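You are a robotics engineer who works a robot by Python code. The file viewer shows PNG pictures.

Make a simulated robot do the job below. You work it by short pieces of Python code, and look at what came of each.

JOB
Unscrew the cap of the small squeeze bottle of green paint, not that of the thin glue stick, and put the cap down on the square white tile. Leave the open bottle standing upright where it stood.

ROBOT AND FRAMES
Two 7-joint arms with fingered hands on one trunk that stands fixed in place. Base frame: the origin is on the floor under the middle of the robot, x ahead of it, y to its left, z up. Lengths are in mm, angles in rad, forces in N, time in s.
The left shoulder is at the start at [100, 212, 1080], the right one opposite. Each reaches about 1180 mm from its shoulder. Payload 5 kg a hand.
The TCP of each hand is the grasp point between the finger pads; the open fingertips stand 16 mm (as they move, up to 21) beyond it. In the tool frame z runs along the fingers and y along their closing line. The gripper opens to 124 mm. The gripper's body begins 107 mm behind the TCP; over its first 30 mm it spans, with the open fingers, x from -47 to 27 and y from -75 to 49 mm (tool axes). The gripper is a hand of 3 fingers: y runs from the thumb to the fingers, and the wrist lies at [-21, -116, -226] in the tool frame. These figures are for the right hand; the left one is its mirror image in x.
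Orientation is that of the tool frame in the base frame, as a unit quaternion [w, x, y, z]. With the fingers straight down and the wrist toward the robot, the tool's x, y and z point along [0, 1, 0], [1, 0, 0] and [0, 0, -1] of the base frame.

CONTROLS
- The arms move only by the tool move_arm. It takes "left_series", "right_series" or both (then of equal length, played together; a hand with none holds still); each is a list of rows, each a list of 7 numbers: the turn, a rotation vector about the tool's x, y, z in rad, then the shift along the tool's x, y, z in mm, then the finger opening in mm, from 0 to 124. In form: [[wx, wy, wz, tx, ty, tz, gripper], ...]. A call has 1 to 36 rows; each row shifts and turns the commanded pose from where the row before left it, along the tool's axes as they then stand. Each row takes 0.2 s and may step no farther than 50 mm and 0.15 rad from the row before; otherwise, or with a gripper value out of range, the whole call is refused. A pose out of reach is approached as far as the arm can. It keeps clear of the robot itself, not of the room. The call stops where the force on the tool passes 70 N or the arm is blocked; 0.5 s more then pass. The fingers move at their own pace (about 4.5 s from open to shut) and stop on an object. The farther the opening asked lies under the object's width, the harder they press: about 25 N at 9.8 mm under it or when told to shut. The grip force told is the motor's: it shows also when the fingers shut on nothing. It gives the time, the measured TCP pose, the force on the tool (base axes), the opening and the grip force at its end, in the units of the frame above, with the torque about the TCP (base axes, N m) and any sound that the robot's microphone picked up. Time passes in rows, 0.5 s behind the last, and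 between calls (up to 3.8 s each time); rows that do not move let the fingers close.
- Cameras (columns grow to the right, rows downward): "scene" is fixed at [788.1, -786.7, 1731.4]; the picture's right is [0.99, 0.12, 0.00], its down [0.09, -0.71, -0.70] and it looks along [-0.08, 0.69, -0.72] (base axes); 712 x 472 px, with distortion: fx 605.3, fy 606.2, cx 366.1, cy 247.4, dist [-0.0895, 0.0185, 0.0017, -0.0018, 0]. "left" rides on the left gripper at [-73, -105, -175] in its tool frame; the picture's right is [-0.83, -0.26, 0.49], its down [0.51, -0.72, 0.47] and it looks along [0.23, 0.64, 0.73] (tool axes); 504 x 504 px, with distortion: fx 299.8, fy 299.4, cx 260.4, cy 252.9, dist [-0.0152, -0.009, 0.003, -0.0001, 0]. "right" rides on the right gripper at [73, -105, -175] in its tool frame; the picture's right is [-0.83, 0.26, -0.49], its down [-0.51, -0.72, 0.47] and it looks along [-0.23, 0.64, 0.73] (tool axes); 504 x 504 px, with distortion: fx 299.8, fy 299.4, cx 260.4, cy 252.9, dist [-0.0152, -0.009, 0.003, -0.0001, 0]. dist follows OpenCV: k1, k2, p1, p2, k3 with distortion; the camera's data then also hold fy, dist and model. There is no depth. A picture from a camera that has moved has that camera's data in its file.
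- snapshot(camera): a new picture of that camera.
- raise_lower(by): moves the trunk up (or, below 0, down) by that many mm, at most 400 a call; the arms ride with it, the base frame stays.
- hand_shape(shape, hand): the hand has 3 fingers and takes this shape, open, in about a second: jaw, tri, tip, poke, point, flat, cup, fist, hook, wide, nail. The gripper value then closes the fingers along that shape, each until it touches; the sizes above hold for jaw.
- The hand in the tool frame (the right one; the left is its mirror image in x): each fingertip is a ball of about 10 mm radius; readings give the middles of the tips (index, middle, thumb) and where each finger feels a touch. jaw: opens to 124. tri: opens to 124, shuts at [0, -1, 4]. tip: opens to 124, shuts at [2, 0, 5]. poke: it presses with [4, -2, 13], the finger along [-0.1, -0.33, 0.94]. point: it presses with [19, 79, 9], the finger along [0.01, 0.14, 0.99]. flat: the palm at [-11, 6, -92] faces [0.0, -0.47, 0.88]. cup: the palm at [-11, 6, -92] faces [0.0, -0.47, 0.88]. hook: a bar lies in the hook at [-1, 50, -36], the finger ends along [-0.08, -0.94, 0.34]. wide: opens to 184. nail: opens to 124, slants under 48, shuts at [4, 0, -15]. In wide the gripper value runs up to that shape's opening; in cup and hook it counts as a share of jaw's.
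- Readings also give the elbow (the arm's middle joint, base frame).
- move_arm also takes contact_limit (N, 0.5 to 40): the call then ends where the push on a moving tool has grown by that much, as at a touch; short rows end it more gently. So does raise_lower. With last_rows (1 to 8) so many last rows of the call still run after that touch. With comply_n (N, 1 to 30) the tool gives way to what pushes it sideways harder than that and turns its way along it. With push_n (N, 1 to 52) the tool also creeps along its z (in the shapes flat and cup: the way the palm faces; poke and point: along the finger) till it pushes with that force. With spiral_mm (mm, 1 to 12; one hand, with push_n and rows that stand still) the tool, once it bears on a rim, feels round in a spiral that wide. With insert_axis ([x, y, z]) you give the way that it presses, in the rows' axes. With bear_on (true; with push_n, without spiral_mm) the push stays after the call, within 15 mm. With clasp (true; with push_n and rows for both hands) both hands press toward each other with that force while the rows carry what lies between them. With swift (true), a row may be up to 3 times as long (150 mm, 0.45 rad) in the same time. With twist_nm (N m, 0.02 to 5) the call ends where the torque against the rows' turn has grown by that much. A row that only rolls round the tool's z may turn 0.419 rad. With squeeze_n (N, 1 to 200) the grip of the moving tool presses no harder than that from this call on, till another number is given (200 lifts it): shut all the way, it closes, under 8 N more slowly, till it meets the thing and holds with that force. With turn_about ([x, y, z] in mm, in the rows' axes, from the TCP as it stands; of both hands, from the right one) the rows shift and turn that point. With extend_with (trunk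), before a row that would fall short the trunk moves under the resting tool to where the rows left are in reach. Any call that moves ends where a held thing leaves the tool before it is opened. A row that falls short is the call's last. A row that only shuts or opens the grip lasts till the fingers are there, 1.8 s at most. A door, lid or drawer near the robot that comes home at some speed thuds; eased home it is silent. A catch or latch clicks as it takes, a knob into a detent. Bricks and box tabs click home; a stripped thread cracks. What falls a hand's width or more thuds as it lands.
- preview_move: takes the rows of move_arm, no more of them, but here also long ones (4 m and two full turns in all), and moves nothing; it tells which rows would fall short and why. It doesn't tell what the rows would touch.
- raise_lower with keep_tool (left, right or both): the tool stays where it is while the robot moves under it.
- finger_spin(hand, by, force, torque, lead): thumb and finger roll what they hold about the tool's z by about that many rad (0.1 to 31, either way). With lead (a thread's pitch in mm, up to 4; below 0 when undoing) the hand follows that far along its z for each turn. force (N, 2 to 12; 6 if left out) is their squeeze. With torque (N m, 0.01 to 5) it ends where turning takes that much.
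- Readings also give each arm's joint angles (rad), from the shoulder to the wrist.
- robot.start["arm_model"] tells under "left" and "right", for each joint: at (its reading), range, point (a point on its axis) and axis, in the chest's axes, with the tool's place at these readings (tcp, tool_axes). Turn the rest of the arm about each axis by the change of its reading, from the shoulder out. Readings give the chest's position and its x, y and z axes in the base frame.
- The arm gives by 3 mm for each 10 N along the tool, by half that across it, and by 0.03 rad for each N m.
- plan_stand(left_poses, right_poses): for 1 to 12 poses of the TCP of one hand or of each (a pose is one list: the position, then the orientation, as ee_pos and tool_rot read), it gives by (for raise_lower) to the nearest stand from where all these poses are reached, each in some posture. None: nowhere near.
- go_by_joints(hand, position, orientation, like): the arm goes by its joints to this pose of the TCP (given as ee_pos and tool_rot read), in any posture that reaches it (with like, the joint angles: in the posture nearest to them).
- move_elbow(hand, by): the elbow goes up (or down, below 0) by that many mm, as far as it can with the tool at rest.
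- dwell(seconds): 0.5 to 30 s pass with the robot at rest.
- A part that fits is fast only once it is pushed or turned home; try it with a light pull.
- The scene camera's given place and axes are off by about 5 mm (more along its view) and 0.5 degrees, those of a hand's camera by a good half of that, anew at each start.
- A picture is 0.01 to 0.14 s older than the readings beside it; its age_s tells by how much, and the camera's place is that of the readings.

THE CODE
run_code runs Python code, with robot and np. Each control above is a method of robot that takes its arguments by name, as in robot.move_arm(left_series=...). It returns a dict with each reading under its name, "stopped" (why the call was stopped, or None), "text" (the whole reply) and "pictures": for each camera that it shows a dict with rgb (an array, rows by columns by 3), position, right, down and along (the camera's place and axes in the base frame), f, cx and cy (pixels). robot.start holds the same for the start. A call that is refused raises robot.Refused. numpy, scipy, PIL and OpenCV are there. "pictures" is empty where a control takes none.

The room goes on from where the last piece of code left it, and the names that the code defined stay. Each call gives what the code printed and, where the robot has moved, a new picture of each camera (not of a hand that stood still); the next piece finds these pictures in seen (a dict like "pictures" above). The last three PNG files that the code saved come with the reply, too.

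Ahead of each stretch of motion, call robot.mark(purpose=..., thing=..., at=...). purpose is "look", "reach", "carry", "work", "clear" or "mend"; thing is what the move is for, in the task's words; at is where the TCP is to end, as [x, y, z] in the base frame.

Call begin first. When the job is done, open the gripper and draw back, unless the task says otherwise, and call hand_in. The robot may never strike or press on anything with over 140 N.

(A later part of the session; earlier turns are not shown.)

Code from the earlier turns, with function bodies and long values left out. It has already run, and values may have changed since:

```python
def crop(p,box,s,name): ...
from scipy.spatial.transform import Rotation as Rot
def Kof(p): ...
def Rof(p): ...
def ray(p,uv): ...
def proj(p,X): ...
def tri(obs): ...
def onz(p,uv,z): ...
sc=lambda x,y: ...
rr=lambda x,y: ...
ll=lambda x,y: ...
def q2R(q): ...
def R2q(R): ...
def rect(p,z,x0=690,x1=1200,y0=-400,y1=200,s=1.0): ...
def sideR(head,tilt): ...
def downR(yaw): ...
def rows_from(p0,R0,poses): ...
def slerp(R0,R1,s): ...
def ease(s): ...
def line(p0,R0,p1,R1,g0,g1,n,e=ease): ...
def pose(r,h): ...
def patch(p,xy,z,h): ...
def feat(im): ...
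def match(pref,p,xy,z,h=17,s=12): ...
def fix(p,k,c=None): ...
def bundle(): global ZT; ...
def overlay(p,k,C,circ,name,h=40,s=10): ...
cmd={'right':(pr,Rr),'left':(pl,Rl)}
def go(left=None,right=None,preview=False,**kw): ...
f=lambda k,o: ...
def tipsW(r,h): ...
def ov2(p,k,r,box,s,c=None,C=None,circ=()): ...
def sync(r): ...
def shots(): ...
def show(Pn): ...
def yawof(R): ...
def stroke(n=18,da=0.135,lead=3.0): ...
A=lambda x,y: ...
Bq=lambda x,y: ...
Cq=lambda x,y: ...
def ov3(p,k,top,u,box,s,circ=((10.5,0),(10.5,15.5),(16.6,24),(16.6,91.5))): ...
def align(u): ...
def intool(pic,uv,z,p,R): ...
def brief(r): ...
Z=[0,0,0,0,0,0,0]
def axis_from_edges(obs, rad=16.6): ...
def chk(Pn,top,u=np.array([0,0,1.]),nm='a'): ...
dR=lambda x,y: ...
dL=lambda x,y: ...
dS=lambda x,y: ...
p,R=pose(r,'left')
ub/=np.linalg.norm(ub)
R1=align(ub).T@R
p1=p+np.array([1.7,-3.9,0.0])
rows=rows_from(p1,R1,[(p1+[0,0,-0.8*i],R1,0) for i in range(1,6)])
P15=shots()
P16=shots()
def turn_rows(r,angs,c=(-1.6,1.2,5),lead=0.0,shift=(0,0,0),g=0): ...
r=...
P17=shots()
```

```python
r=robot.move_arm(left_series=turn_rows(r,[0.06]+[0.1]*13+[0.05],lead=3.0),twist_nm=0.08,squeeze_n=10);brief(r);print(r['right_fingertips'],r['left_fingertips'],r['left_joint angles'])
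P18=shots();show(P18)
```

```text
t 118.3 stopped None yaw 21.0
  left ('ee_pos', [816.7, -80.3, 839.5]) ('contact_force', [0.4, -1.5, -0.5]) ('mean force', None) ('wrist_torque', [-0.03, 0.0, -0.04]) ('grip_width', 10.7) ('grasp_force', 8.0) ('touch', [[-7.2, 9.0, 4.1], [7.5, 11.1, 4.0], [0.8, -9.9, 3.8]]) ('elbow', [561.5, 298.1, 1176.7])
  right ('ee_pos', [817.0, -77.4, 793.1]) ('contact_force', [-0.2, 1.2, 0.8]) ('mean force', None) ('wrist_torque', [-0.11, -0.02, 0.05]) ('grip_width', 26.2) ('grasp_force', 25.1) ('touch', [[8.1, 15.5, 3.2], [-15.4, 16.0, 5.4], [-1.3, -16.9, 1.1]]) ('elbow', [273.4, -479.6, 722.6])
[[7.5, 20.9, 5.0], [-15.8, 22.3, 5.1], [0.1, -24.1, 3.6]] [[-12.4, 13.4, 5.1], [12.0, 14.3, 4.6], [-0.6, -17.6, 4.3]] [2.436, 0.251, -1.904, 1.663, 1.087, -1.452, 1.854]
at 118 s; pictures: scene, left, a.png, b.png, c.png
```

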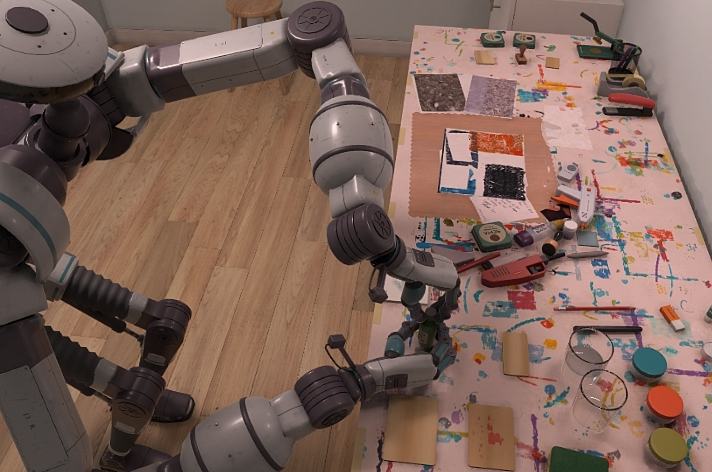

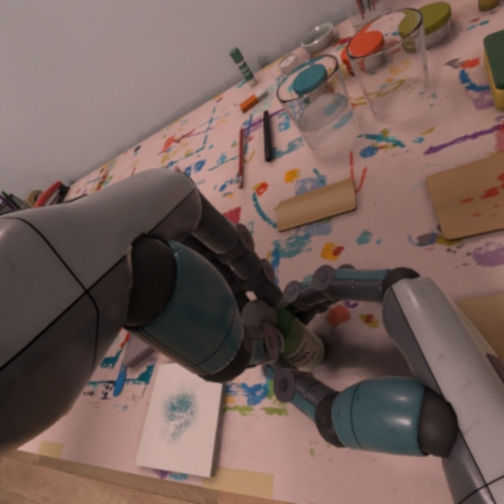

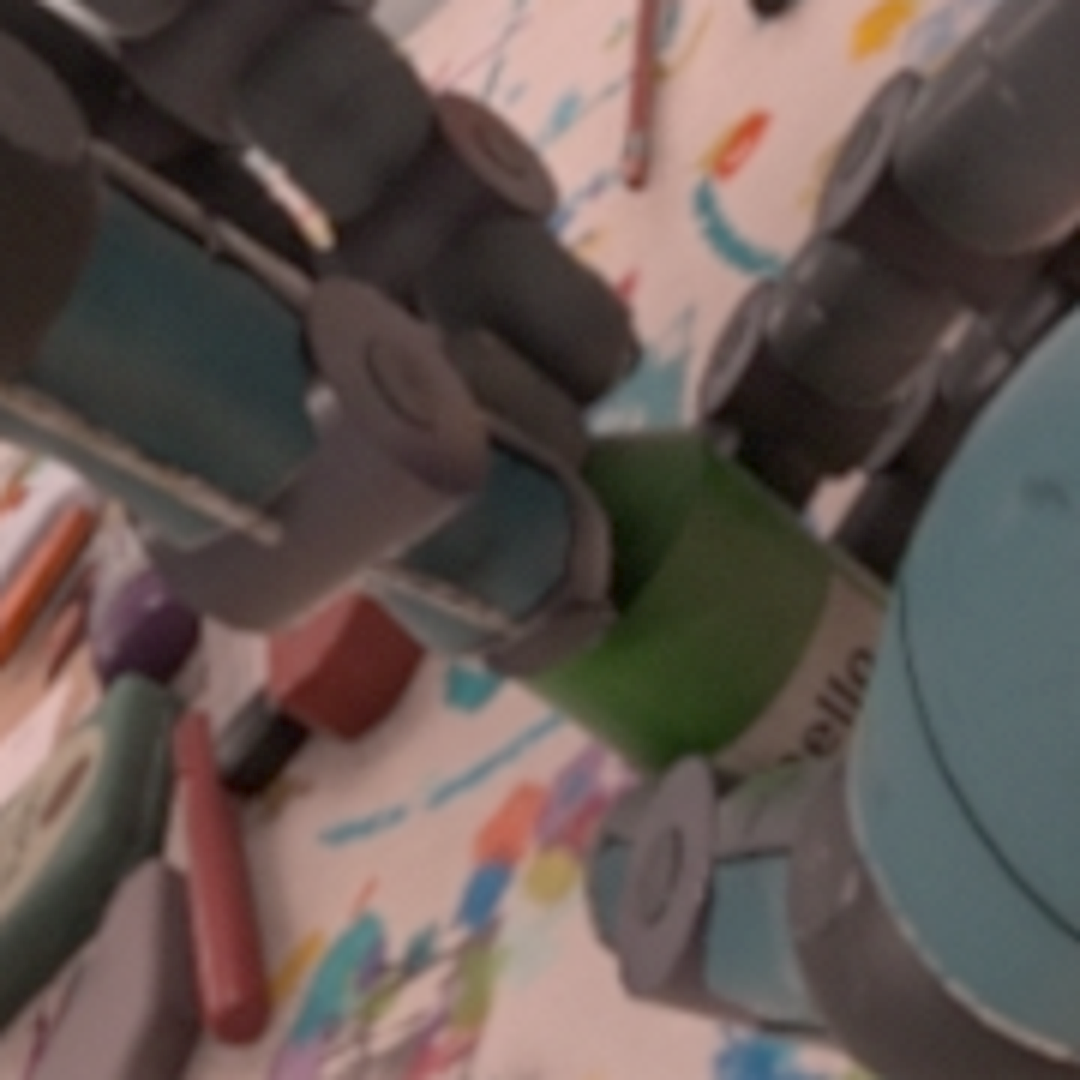

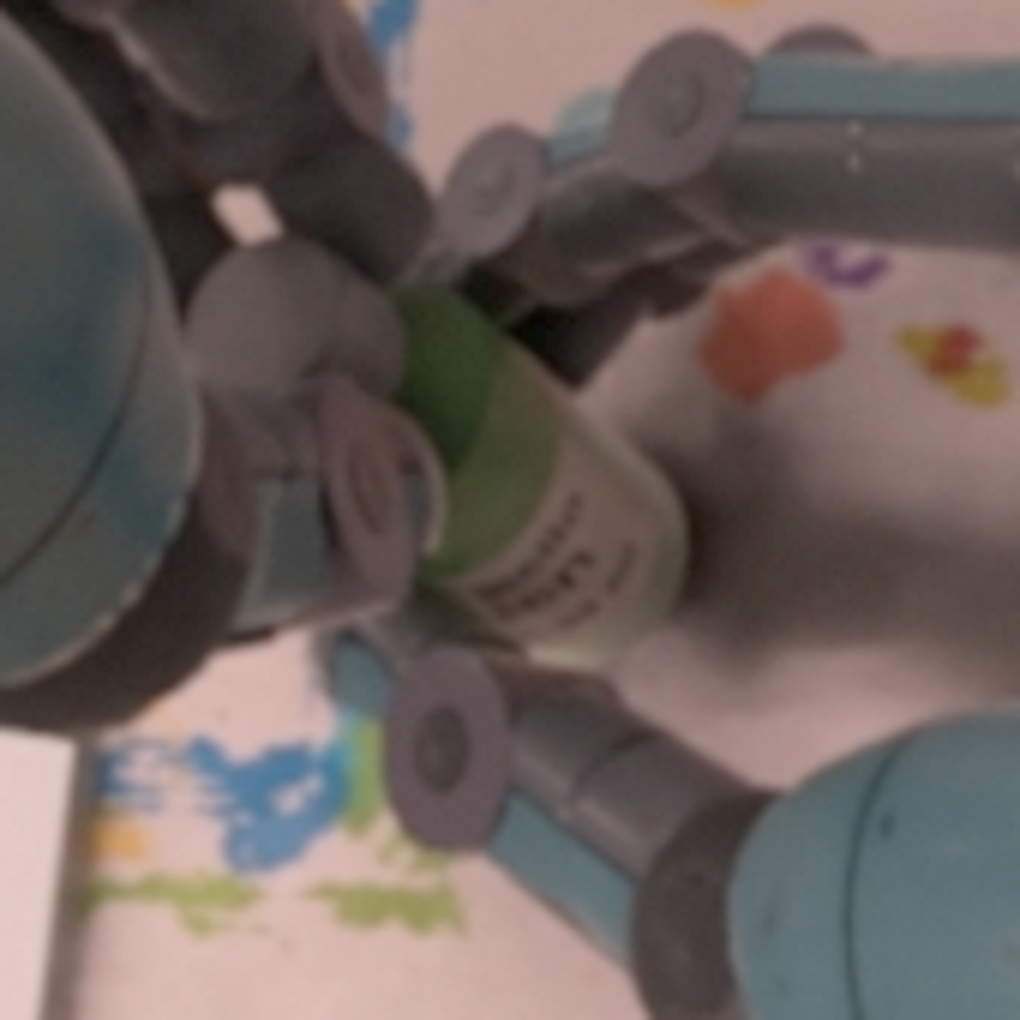

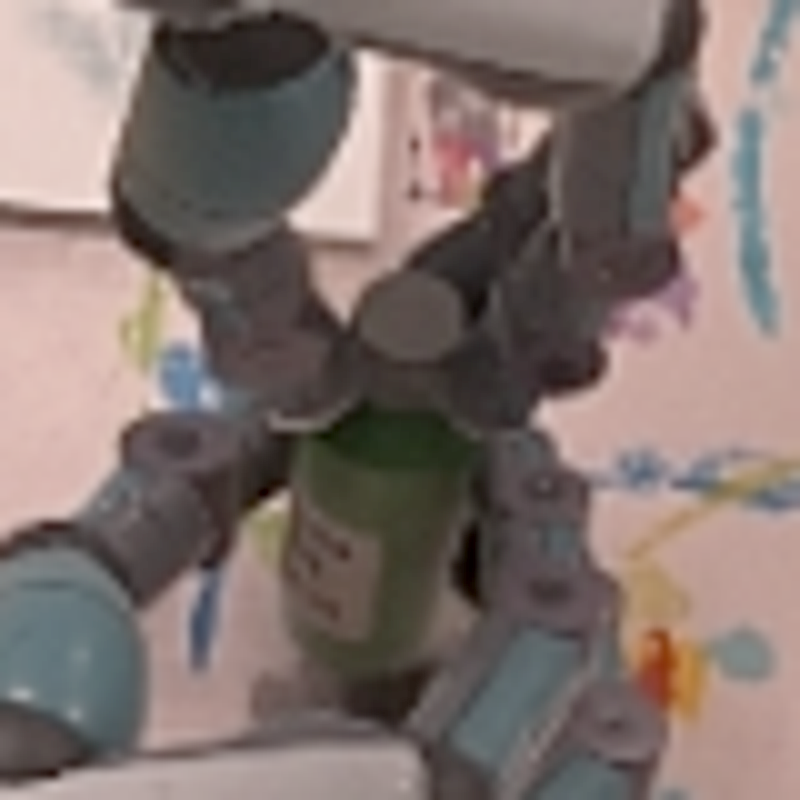

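```python
CT=np.array([-0.6,1.2,0])
def windback(r,axis,z,yaw1=-135,**kw):
    p,R=pose(r,'left');y0=yawof(R)
    pe=np.array([axis[0],axis[1],z])-downR(yaw1)@CT
    L=[(p,R,36)]
    for s,dy in((.35,3),(.75,9),(1,16.5)):
        Ri=Rot.from_rotvec([0,0,-np.radians(dy)]).as_matrix()@slerp(R,downR(y0),s)
        L.append((p+(pe-p)*s,Ri,36))
    n=int(np.ceil((y0-16.5-yaw1-9)/13))
    L+=[(pe,downR(y),36) for y in np.linspace(y0-16.5,yaw1+9,n+1)[1:]]+[(pe,downR(yaw1+2.5),36),(pe,downR(yaw1),30)]
    rows=[[0.0 if abs(a)<1e-7 else a for a in row] for row in rows_from(p,R,L)]
    return rows
rows=windback(r,(818,-80),840.3)
r=robot.move_arm(left_series=rows,right_series=[Z]*len(rows),squeeze_n=10);brief(r)
P19=shots();show(P19)
```

```text
t 123.2 stopped None yaw -134.6
  left ('ee_pos', [818.6, -78.8, 841.1]) ('contact_force', [0.1, 0.8, -0.4]) ('mean force', None) ('wrist_torque', [0.0, 0.02, -0.01]) ('grip_width', 29.8) ('grasp_force', 0.1) ('touch', None) ('elbow', [574.8, 272.0, 1059.9])
  right ('ee_pos', [815.9, -80.5, 792.6]) ('contact_force', [-0.2, 0.0, 0.7]) ('mean force', None) ('wrist_torque', [0.01, 0.01, -0.03]) ('grip_width', 27.9) ('grasp_force', 10.0) ('touch', [[8.2, 14.6, 1.9], [-16.2, 14.6, 4.8], [-1.4, -19.0, 0.9]]) ('elbow', [273.4, -479.6, 722.6])
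at 123 s; pictures: scene, left, a.png, b.png, c.png
```

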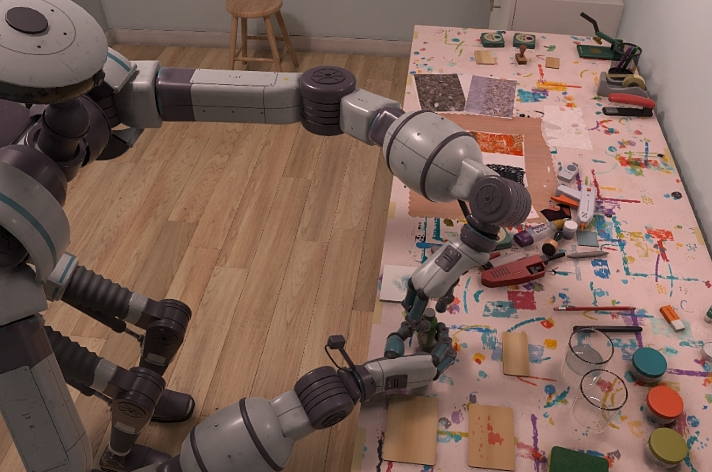

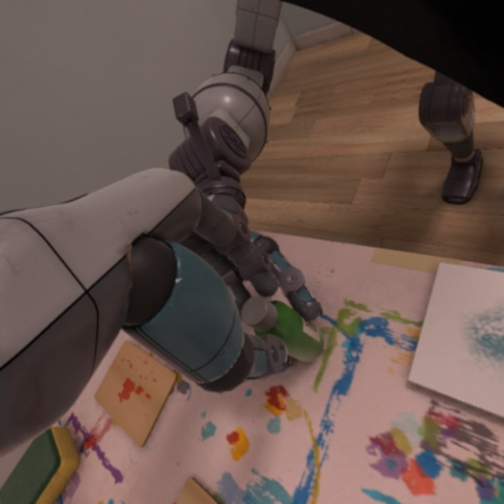

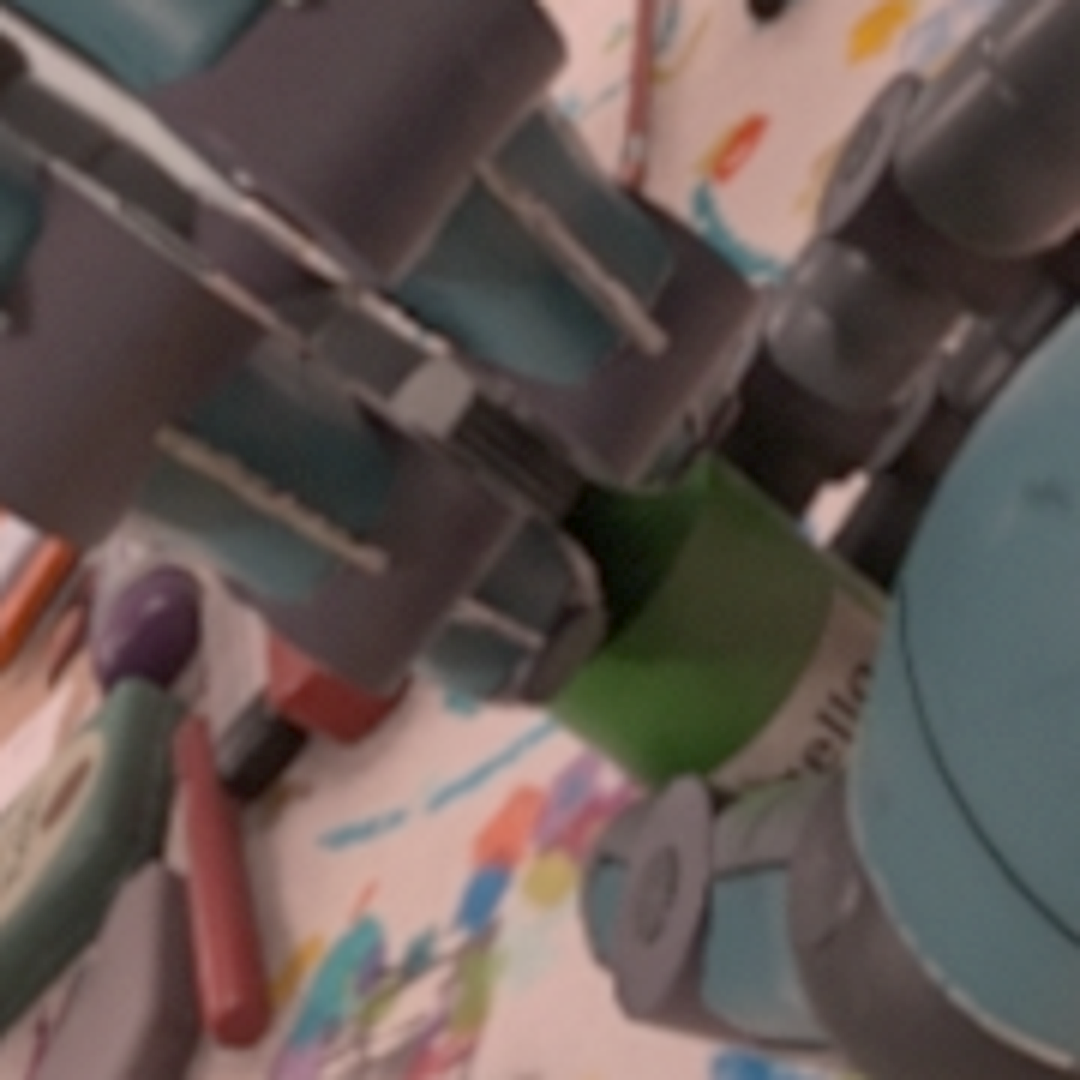

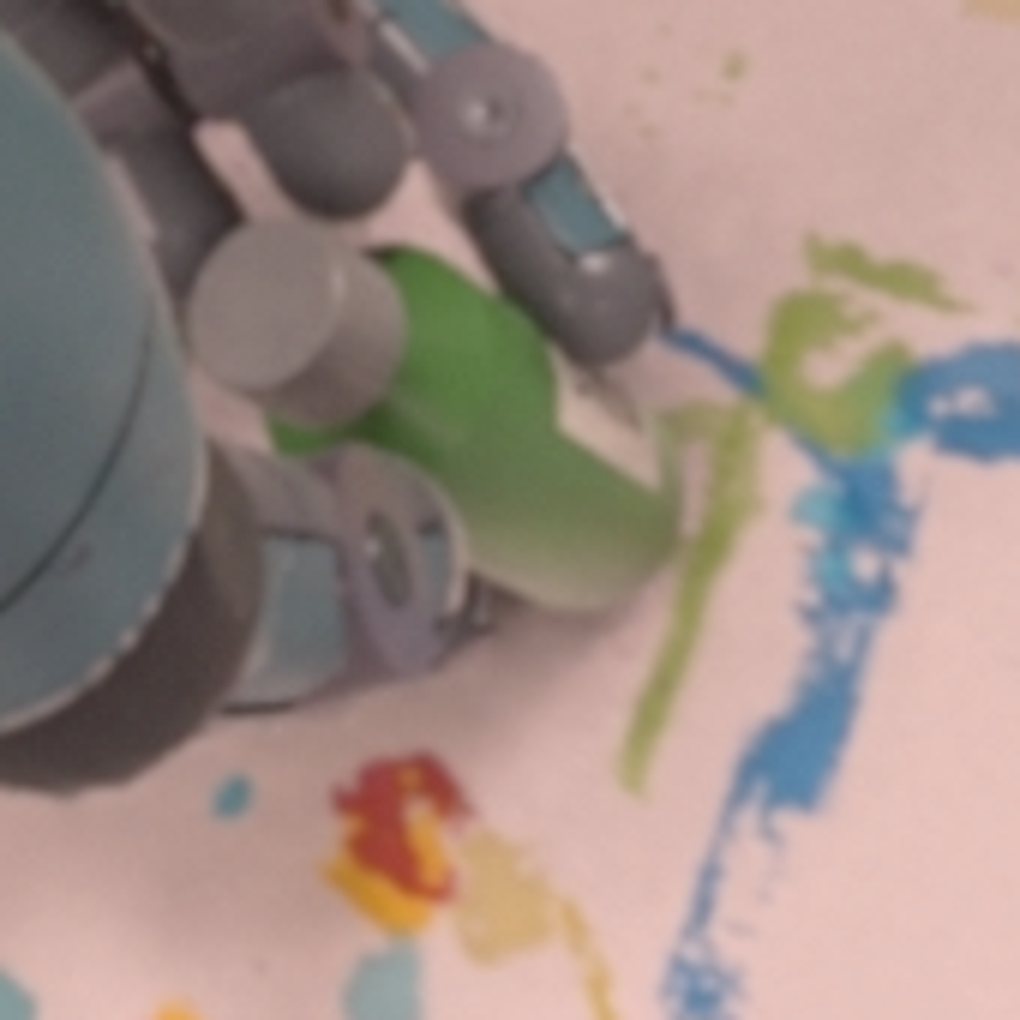

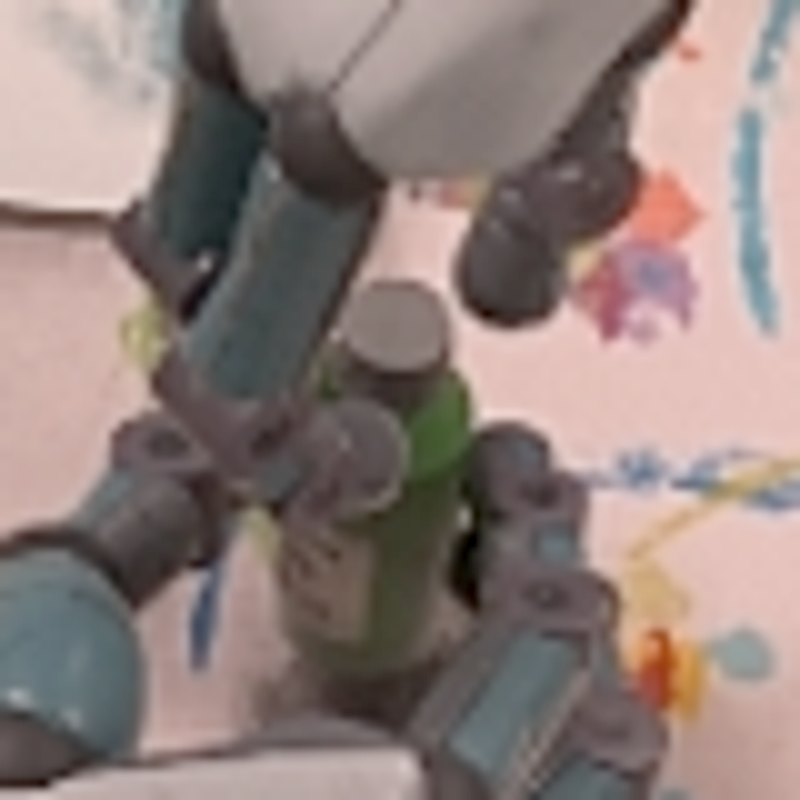

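```python
r=robot.move_arm(left_series=[[0,0,0,0,1.0,0,24],Z],squeeze_n=10);brief(r)
assert r.get('left_touch') and all(t is not None and len(t)==3 for t in r['left_touch'])
r=robot.move_arm(left_series=turn_rows(r,[0.06]+[0.12]*23+[0.06],c=(-0.6,1.3,5),lead=3.0),twist_nm=0.1);brief(r)
P20=shots()
if not r['stopped']:
    r=robot.move_arm(left_series=[[0,0,0,0,0,-1.0,0]]*5,contact_limit=2.0);brief(r)
P21=shots();show(P21)
```

```text
t 124.8 stopped None yaw -134.4
  left ('ee_pos', [817.2, -79.3, 840.4]) ('contact_force', [-0.8, 0.1, -0.8]) ('mean force', None) ('wrist_torque', [0.05, 0.01, 0.01]) ('grip_width', 11.6) ('grasp_force', 6.8) ('touch', [[-6.8, 9.3, 5.8], [7.0, 9.5, 5.5], [0.1, -10.2, 3.2]]) ('elbow', [574.4, 271.3, 1066.2])
  right ('ee_pos', [816.0, -80.2, 792.4]) ('contact_force', [0.1, 1.3, -0.4]) ('mean force', None) ('wrist_torque', [0.03, -0.04, 0.05]) ('grip_width', 28.5) ('grasp_force', 10.0) ('touch', [[9.1, 14.8, 2.0], [-14.5, 15.2, 4.0], [-0.8, -18.0, 1.7]]) ('elbow', [270.1, -477.0, 722.9])
t 130.2 stopped None yaw 30.5
  left ('ee_pos', [814.9, -80.8, 841.9]) ('contact_force', [0.5, -0.3, -0.8]) ('mean force', None) ('wrist_torque', [-0.03, -0.02, 0.02]) ('grip_width', 11.3) ('grasp_force', 9.7) ('touch', [[-7.6, 9.1, 5.5], [6.7, 8.7, 3.9], [-0.9, -9.3, 2.8]]) ('elbow', [558.9, 279.4, 1188.7])
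  right ('ee_pos', [816.0, -80.4, 792.3]) ('contact_force', [0.6, 0.2, 0.0]) ('mean force', None) ('wrist_torque', [-0.05, -0.03, 0.0]) ('grip_width', 29.1) ('grasp_force', 10.4) ('touch', [[7.7, 13.8, 2.2], [-14.6, 15.4, 4.3], [0.1, -18.2, 0.6]]) ('elbow', [270.1, -477.0, 722.9])
t 131.6 stopped None yaw 30.3
  left ('ee_pos', [815.1, -81.5, 848.0]) ('contact_force', [-0.3, 0.3, 1.0]) ('mean force', None) ('wrist_torque', [0.02, -0.04, 0.02]) ('grip_width', 11.3) ('grasp_force', 9.1) ('touch', [[-7.5, 8.0, 5.6], [6.9, 10.1, 4.3], [-0.2, -9.5, 3.8]]) ('elbow', [563.6, 280.6, 1194.1])
  right ('ee_pos', [815.9, -80.4, 792.5]) ('contact_force', [-0.8, 0.7, 0.2]) ('mean force', None) ('wrist_torque', [0.01, -0.01, -0.01]) ('grip_width', 27.7) ('grasp_force', 9.9) ('touch', [[7.9, 13.8, 2.4], [-15.0, 15.0, 4.0], [0.6, -17.7, 0.4]]) ('elbow', [270.1, -477.0, 722.9])
at 132 s; pictures: scene, left, a.png, b.png, c.png
```

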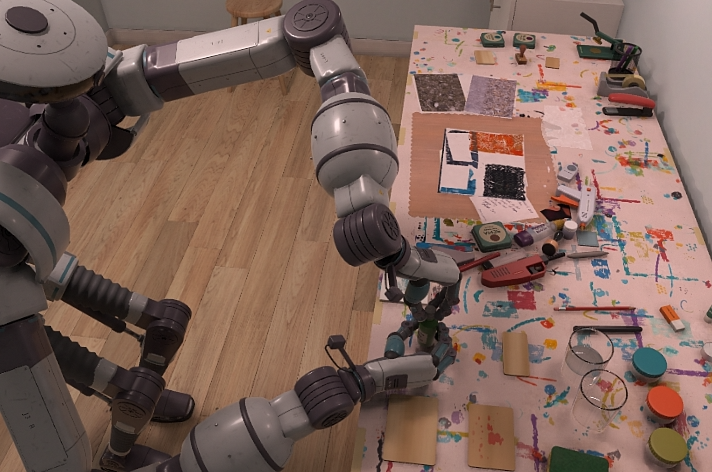

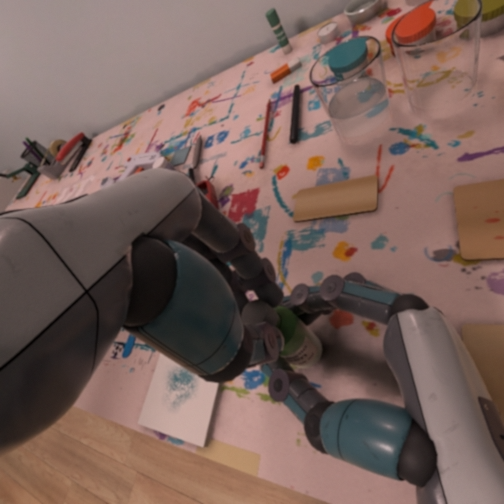

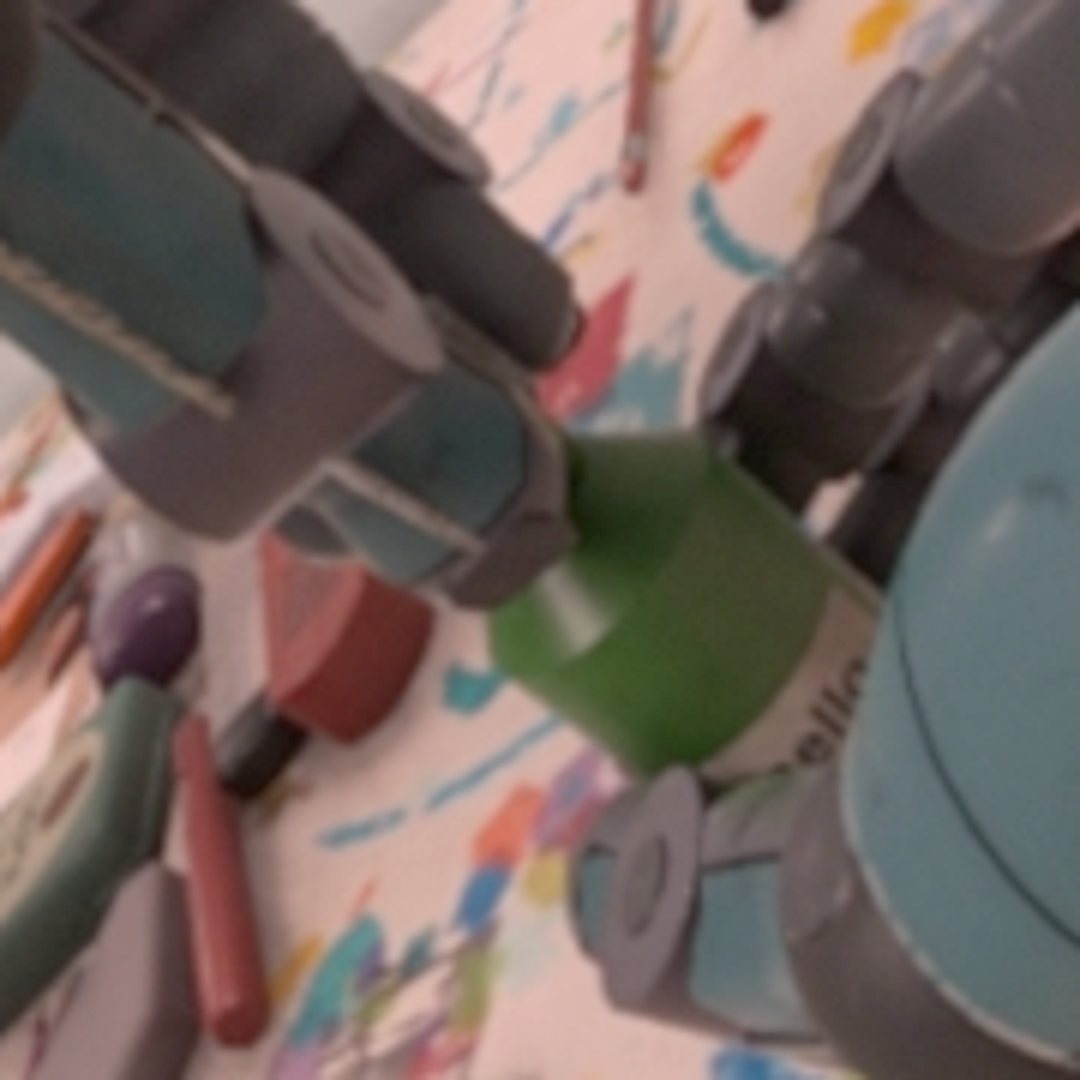

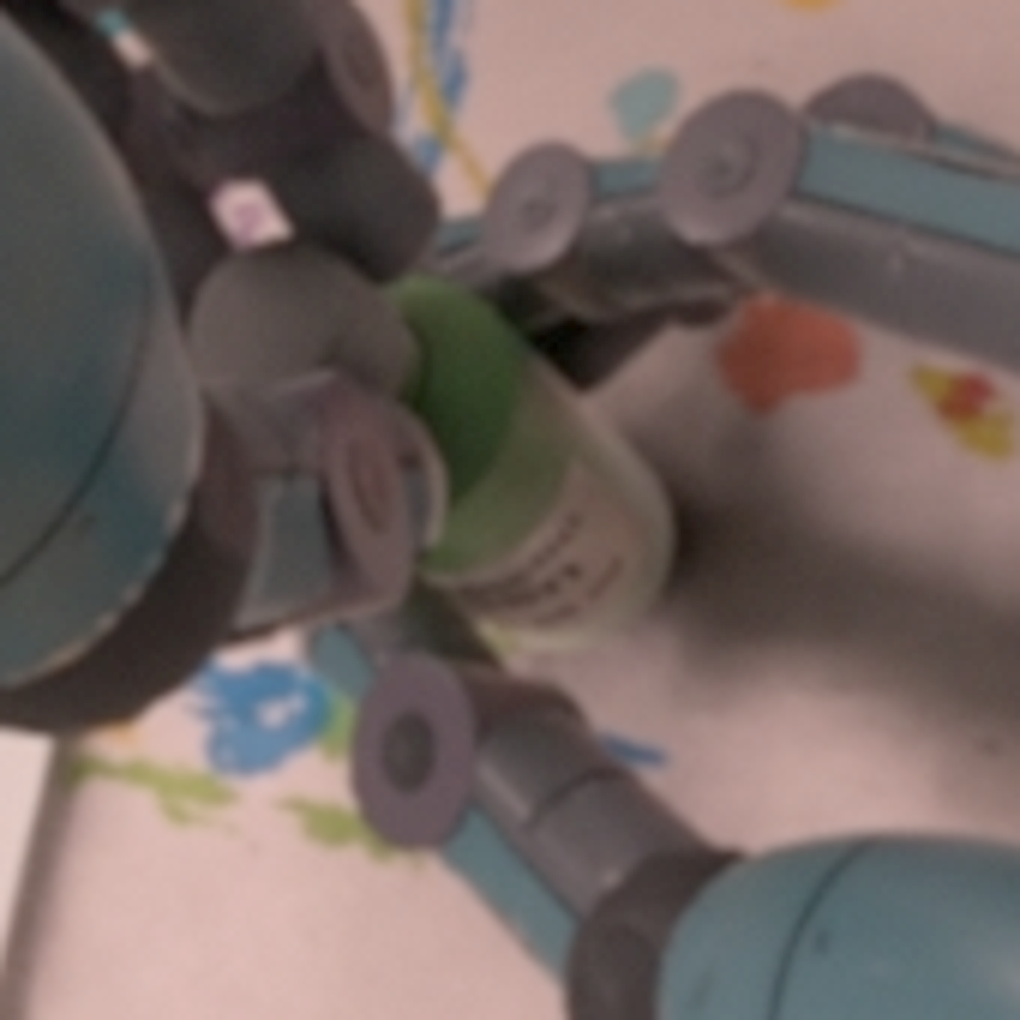

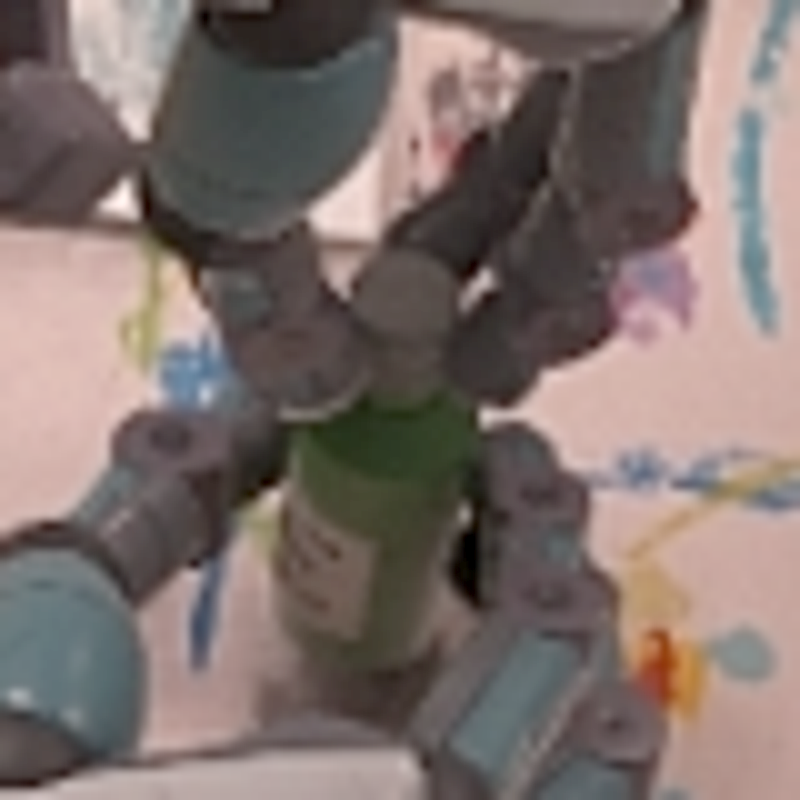

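```python
TILE=np.array([763.,59.5,758.])
robot.mark(purpose='carry',thing='cap of the squeeze bottle, to the square white tile',at=[763.,59.5,772.])
r=robot.move_arm(left_series=[[0,0,0,0,0,-4.5,0]]*4,contact_limit=4.0);brief(r)
assert not r['stopped']
p,R=pose(r,'left');cmd['left']=(p,R)
def bez(pts,s):
    pts=[np.array(a,float) for a in pts]
    while len(pts)>1: pts=[a+(b-a)*s for a,b in zip(pts,pts[1:])]
    return pts[0]
pe=TILE+[0,0,28];Re=downR(15);n=14
L=[(bez([p,p+[0,0,45],pe+[0,0,125],pe],ease(i/n)),slerp(R,Re,ease(i/n)),0) for i in range(1,n+1)]
t=go(left=L,preview=True)['text'];print(t);assert 'every row is in reach' in t
r=go(left=L)
P22=shots();show(P22)
```

```text
t 132.9 stopped None yaw 30.3
  left ('ee_pos', [815.3, -81.8, 865.4]) ('contact_force', [-0.7, 0.4, 0.2]) ('mean force', None) ('wrist_torque', [0.02, -0.01, 0.0]) ('grip_width', 12.4) ('grasp_force', 6.9) ('touch', [[-7.2, 9.6, 4.6], [6.7, 8.7, 3.9], [-0.4, -8.7, 3.9]]) ('elbow', [557.2, 280.3, 1204.5])
  right ('ee_pos', [816.1, -80.3, 792.5]) ('contact_force', [0.4, 0.4, -0.1]) ('mean force', None) ('wrist_torque', [-0.03, -0.02, 0.02]) ('grip_width', 26.7) ('grasp_force', 9.9) ('touch', [[7.5, 14.3, 2.2], [-15.6, 14.5, 4.3], [0.1, -17.6, 2.1]]) ('elbow', [270.1, -477.0, 722.9])
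every row is in reach
left fingertips at the last pose, as now bent (base frame): [[778.0, 52.0, 781.0], [773.0, 77.0, 781.0], [745.0, 54.0, 783.0]]
time: 136.1
left_ee_pos: [760.8, 61.4, 786.5]
left_tool_rot: [0.001, 0.605, 0.796, 0.0]
left_contact_force: [0.8, 0.1, -0.8]
left_wrist_torque: [-0.03, 0.03, 0.04]
left_grip_width: 11.8
left_grasp_force: 7.1
left_shape: tri
left_fingertips: [[-10.9, 14.1, 4.9], [12.6, 14.7, 4.8], [0.1, -18.3, 3.0]]
left_touch: [[-6.7, 9.0, 4.7], [7.0, 10.4, 3.9], [1.0, -8.8, 3.6]]
left_joint angles: [2.464, 0.567, -2.035, 1.963, 0.981, -1.288, 1.829]
left_elbow: [508.9, 443.5, 1174.0]
right_ee_pos: [815.9, -80.3, 792.7]
right_tool_rot: [-0.382, 0.619, 0.473, 0.498]
right_contact_force: [0.3, 0.0, 0.3]
right_wrist_torque: [0.01, -0.02, -0.01]
right_grip_width: 26.7
right_grasp_force: 9.5
right_shape: jaw
right_fingertips: [[7.5, 20.9, 5.0], [-15.1, 23.1, 4.9], [0.8, -26.2, 3.4]]
right_touch: [[7.8, 14.0, 2.5], [-14.6, 15.1, 4.2], [-0.4, -17.8, 1.8]]
right_joint angles: [0.998, 0.627, -0.469, 1.861, -2.222, 0.463, -1.871]
right_elbow: [272.0, -478.4, 720.9]
left joints allow a turn about the tool's z of: [1.047, -1.571]
trunk travel left (down, up): [-270.0, 294.0]
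chest position: [84.1, -0.9, 1091.9]
chest axes: [[0.8045, 0.0001, -0.594], [0.0, 1.0, 0.0001], [0.594, 0.0, 0.8045]]
at 136 s; pictures: scene, left, a.png, b.png, c.png
```

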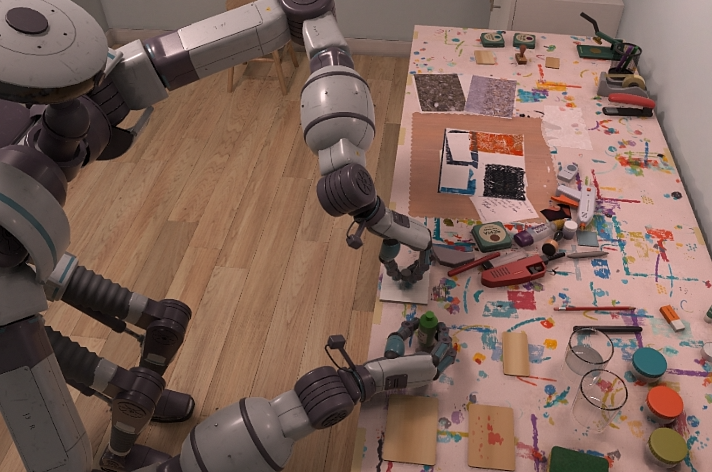

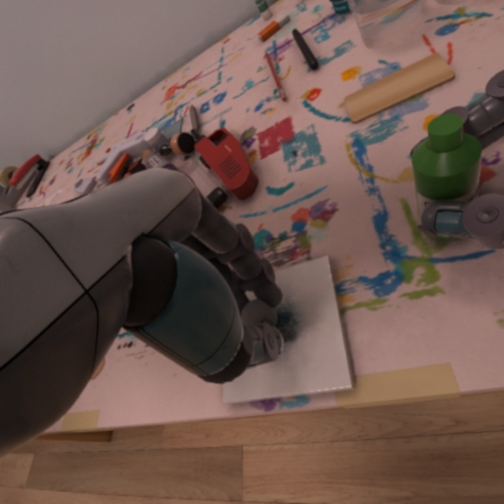

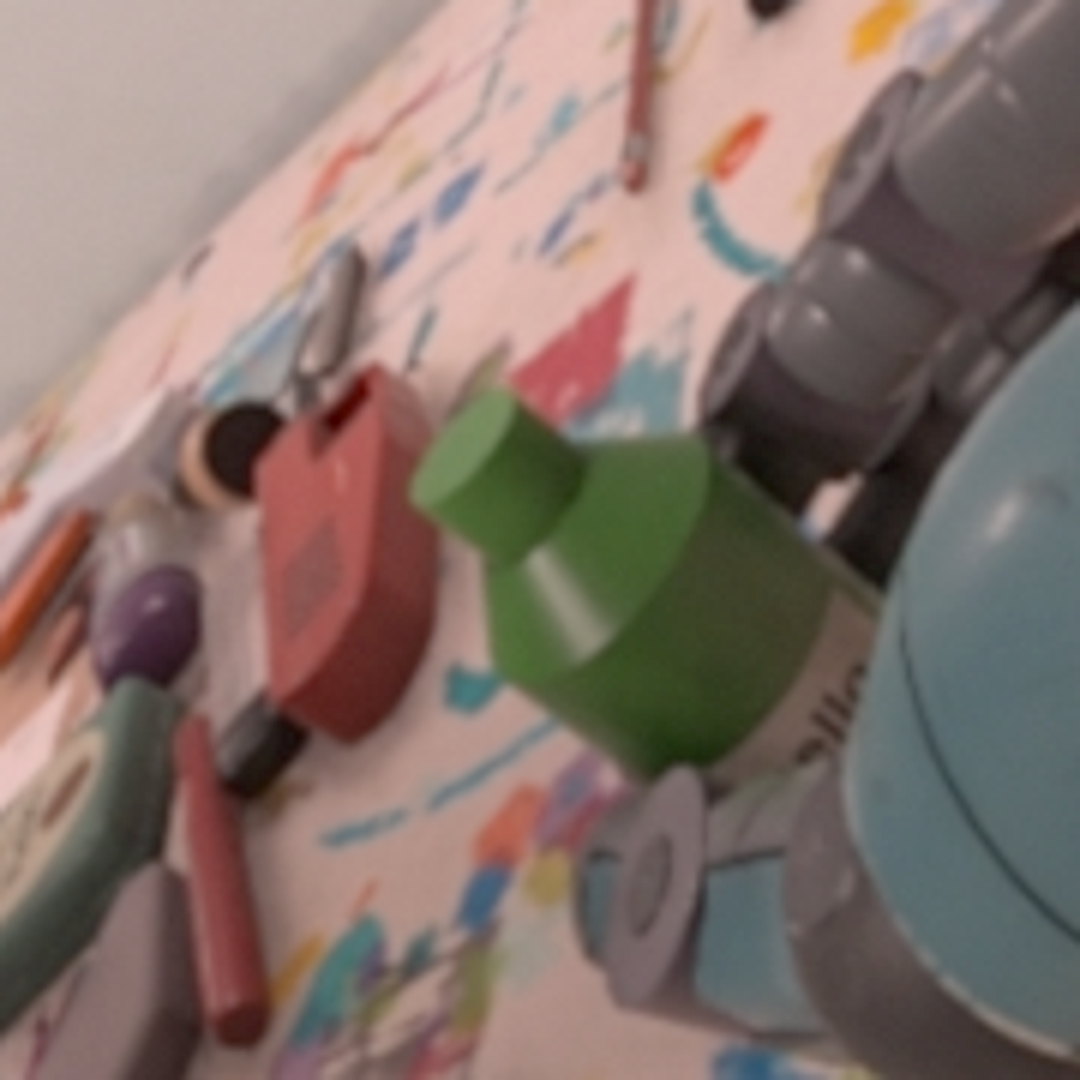

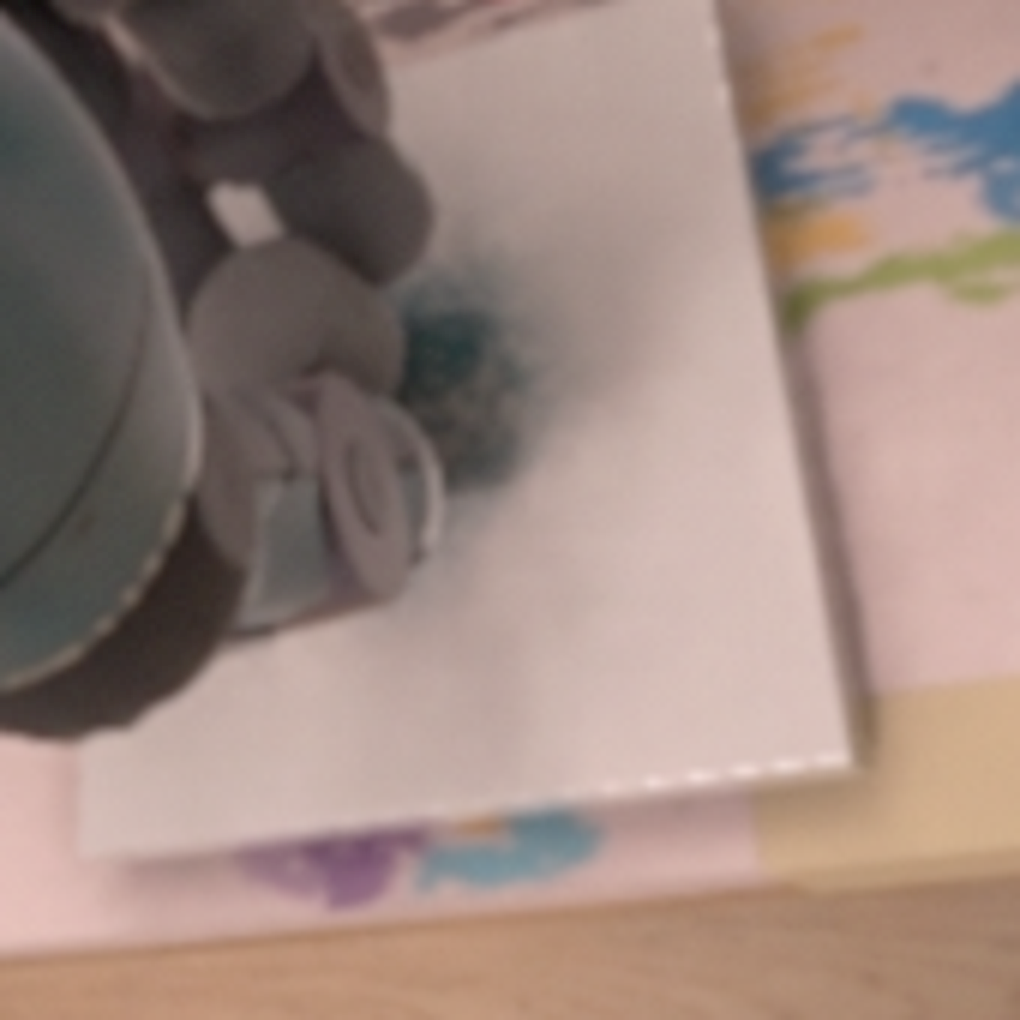

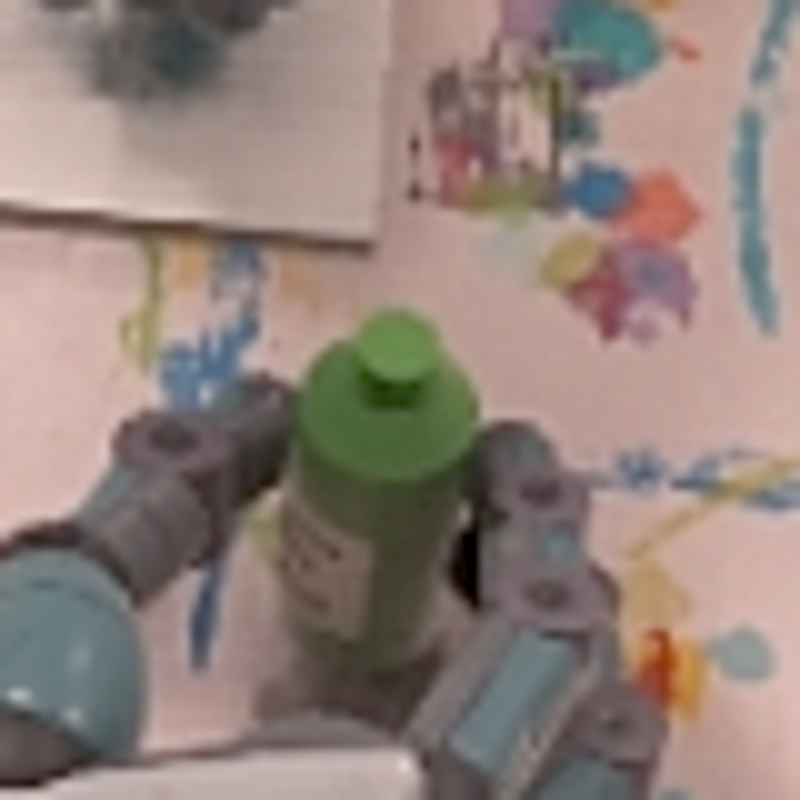

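```python
r=robot.move_arm(left_series=[[0,0,0,0,0,3.0,0]]*3+[[0,0,0,0,0,1.2,0]]*10,contact_limit=2.5);brief(r)
P23=shots()
crop(P23['right'],(60,340,260,500),6,'a.png');crop(P23['scene'],(370,240,470,360),8,'b.png');crop(P23['left'],(210,260,380,430),6,'c.png')
```

```text
t 138.0 stopped stopped in row 7 (left hand): the force on the tool changed by as much as was asked; the commanded pose now lies on the row's line, as far along as the tool got yaw 15.5
  left ('ee_pos', [761.8, 60.0, 774.8]) ('contact_force', [0.3, 0.0, -0.1]) ('mean force', None) ('wrist_torque', [0.02, 0.02, -0.01]) ('grip_width', 12.3) ('grasp_force', 6.7) ('touch', [[-7.0, 9.4, 5.7], [7.2, 9.8, 3.7], [1.1, -9.2, 3.9]]) ('elbow', [514.6, 437.1, 1164.1])
  right ('ee_pos', [815.9, -80.3, 792.7]) ('contact_force', [-0.8, 0.3, 0.4]) ('mean force', None) ('wrist_torque', [-0.02, 0.0, -0.02]) ('grip_width', 27.0) ('grasp_force', 9.7) ('touch', [[7.6, 14.5, 1.4], [-15.5, 14.6, 4.2], [-0.3, -18.7, 1.9]]) ('elbow', [272.0, -478.4, 720.9])
at 138 s; pictures: scene, left, a.png, b.png, c.png
```

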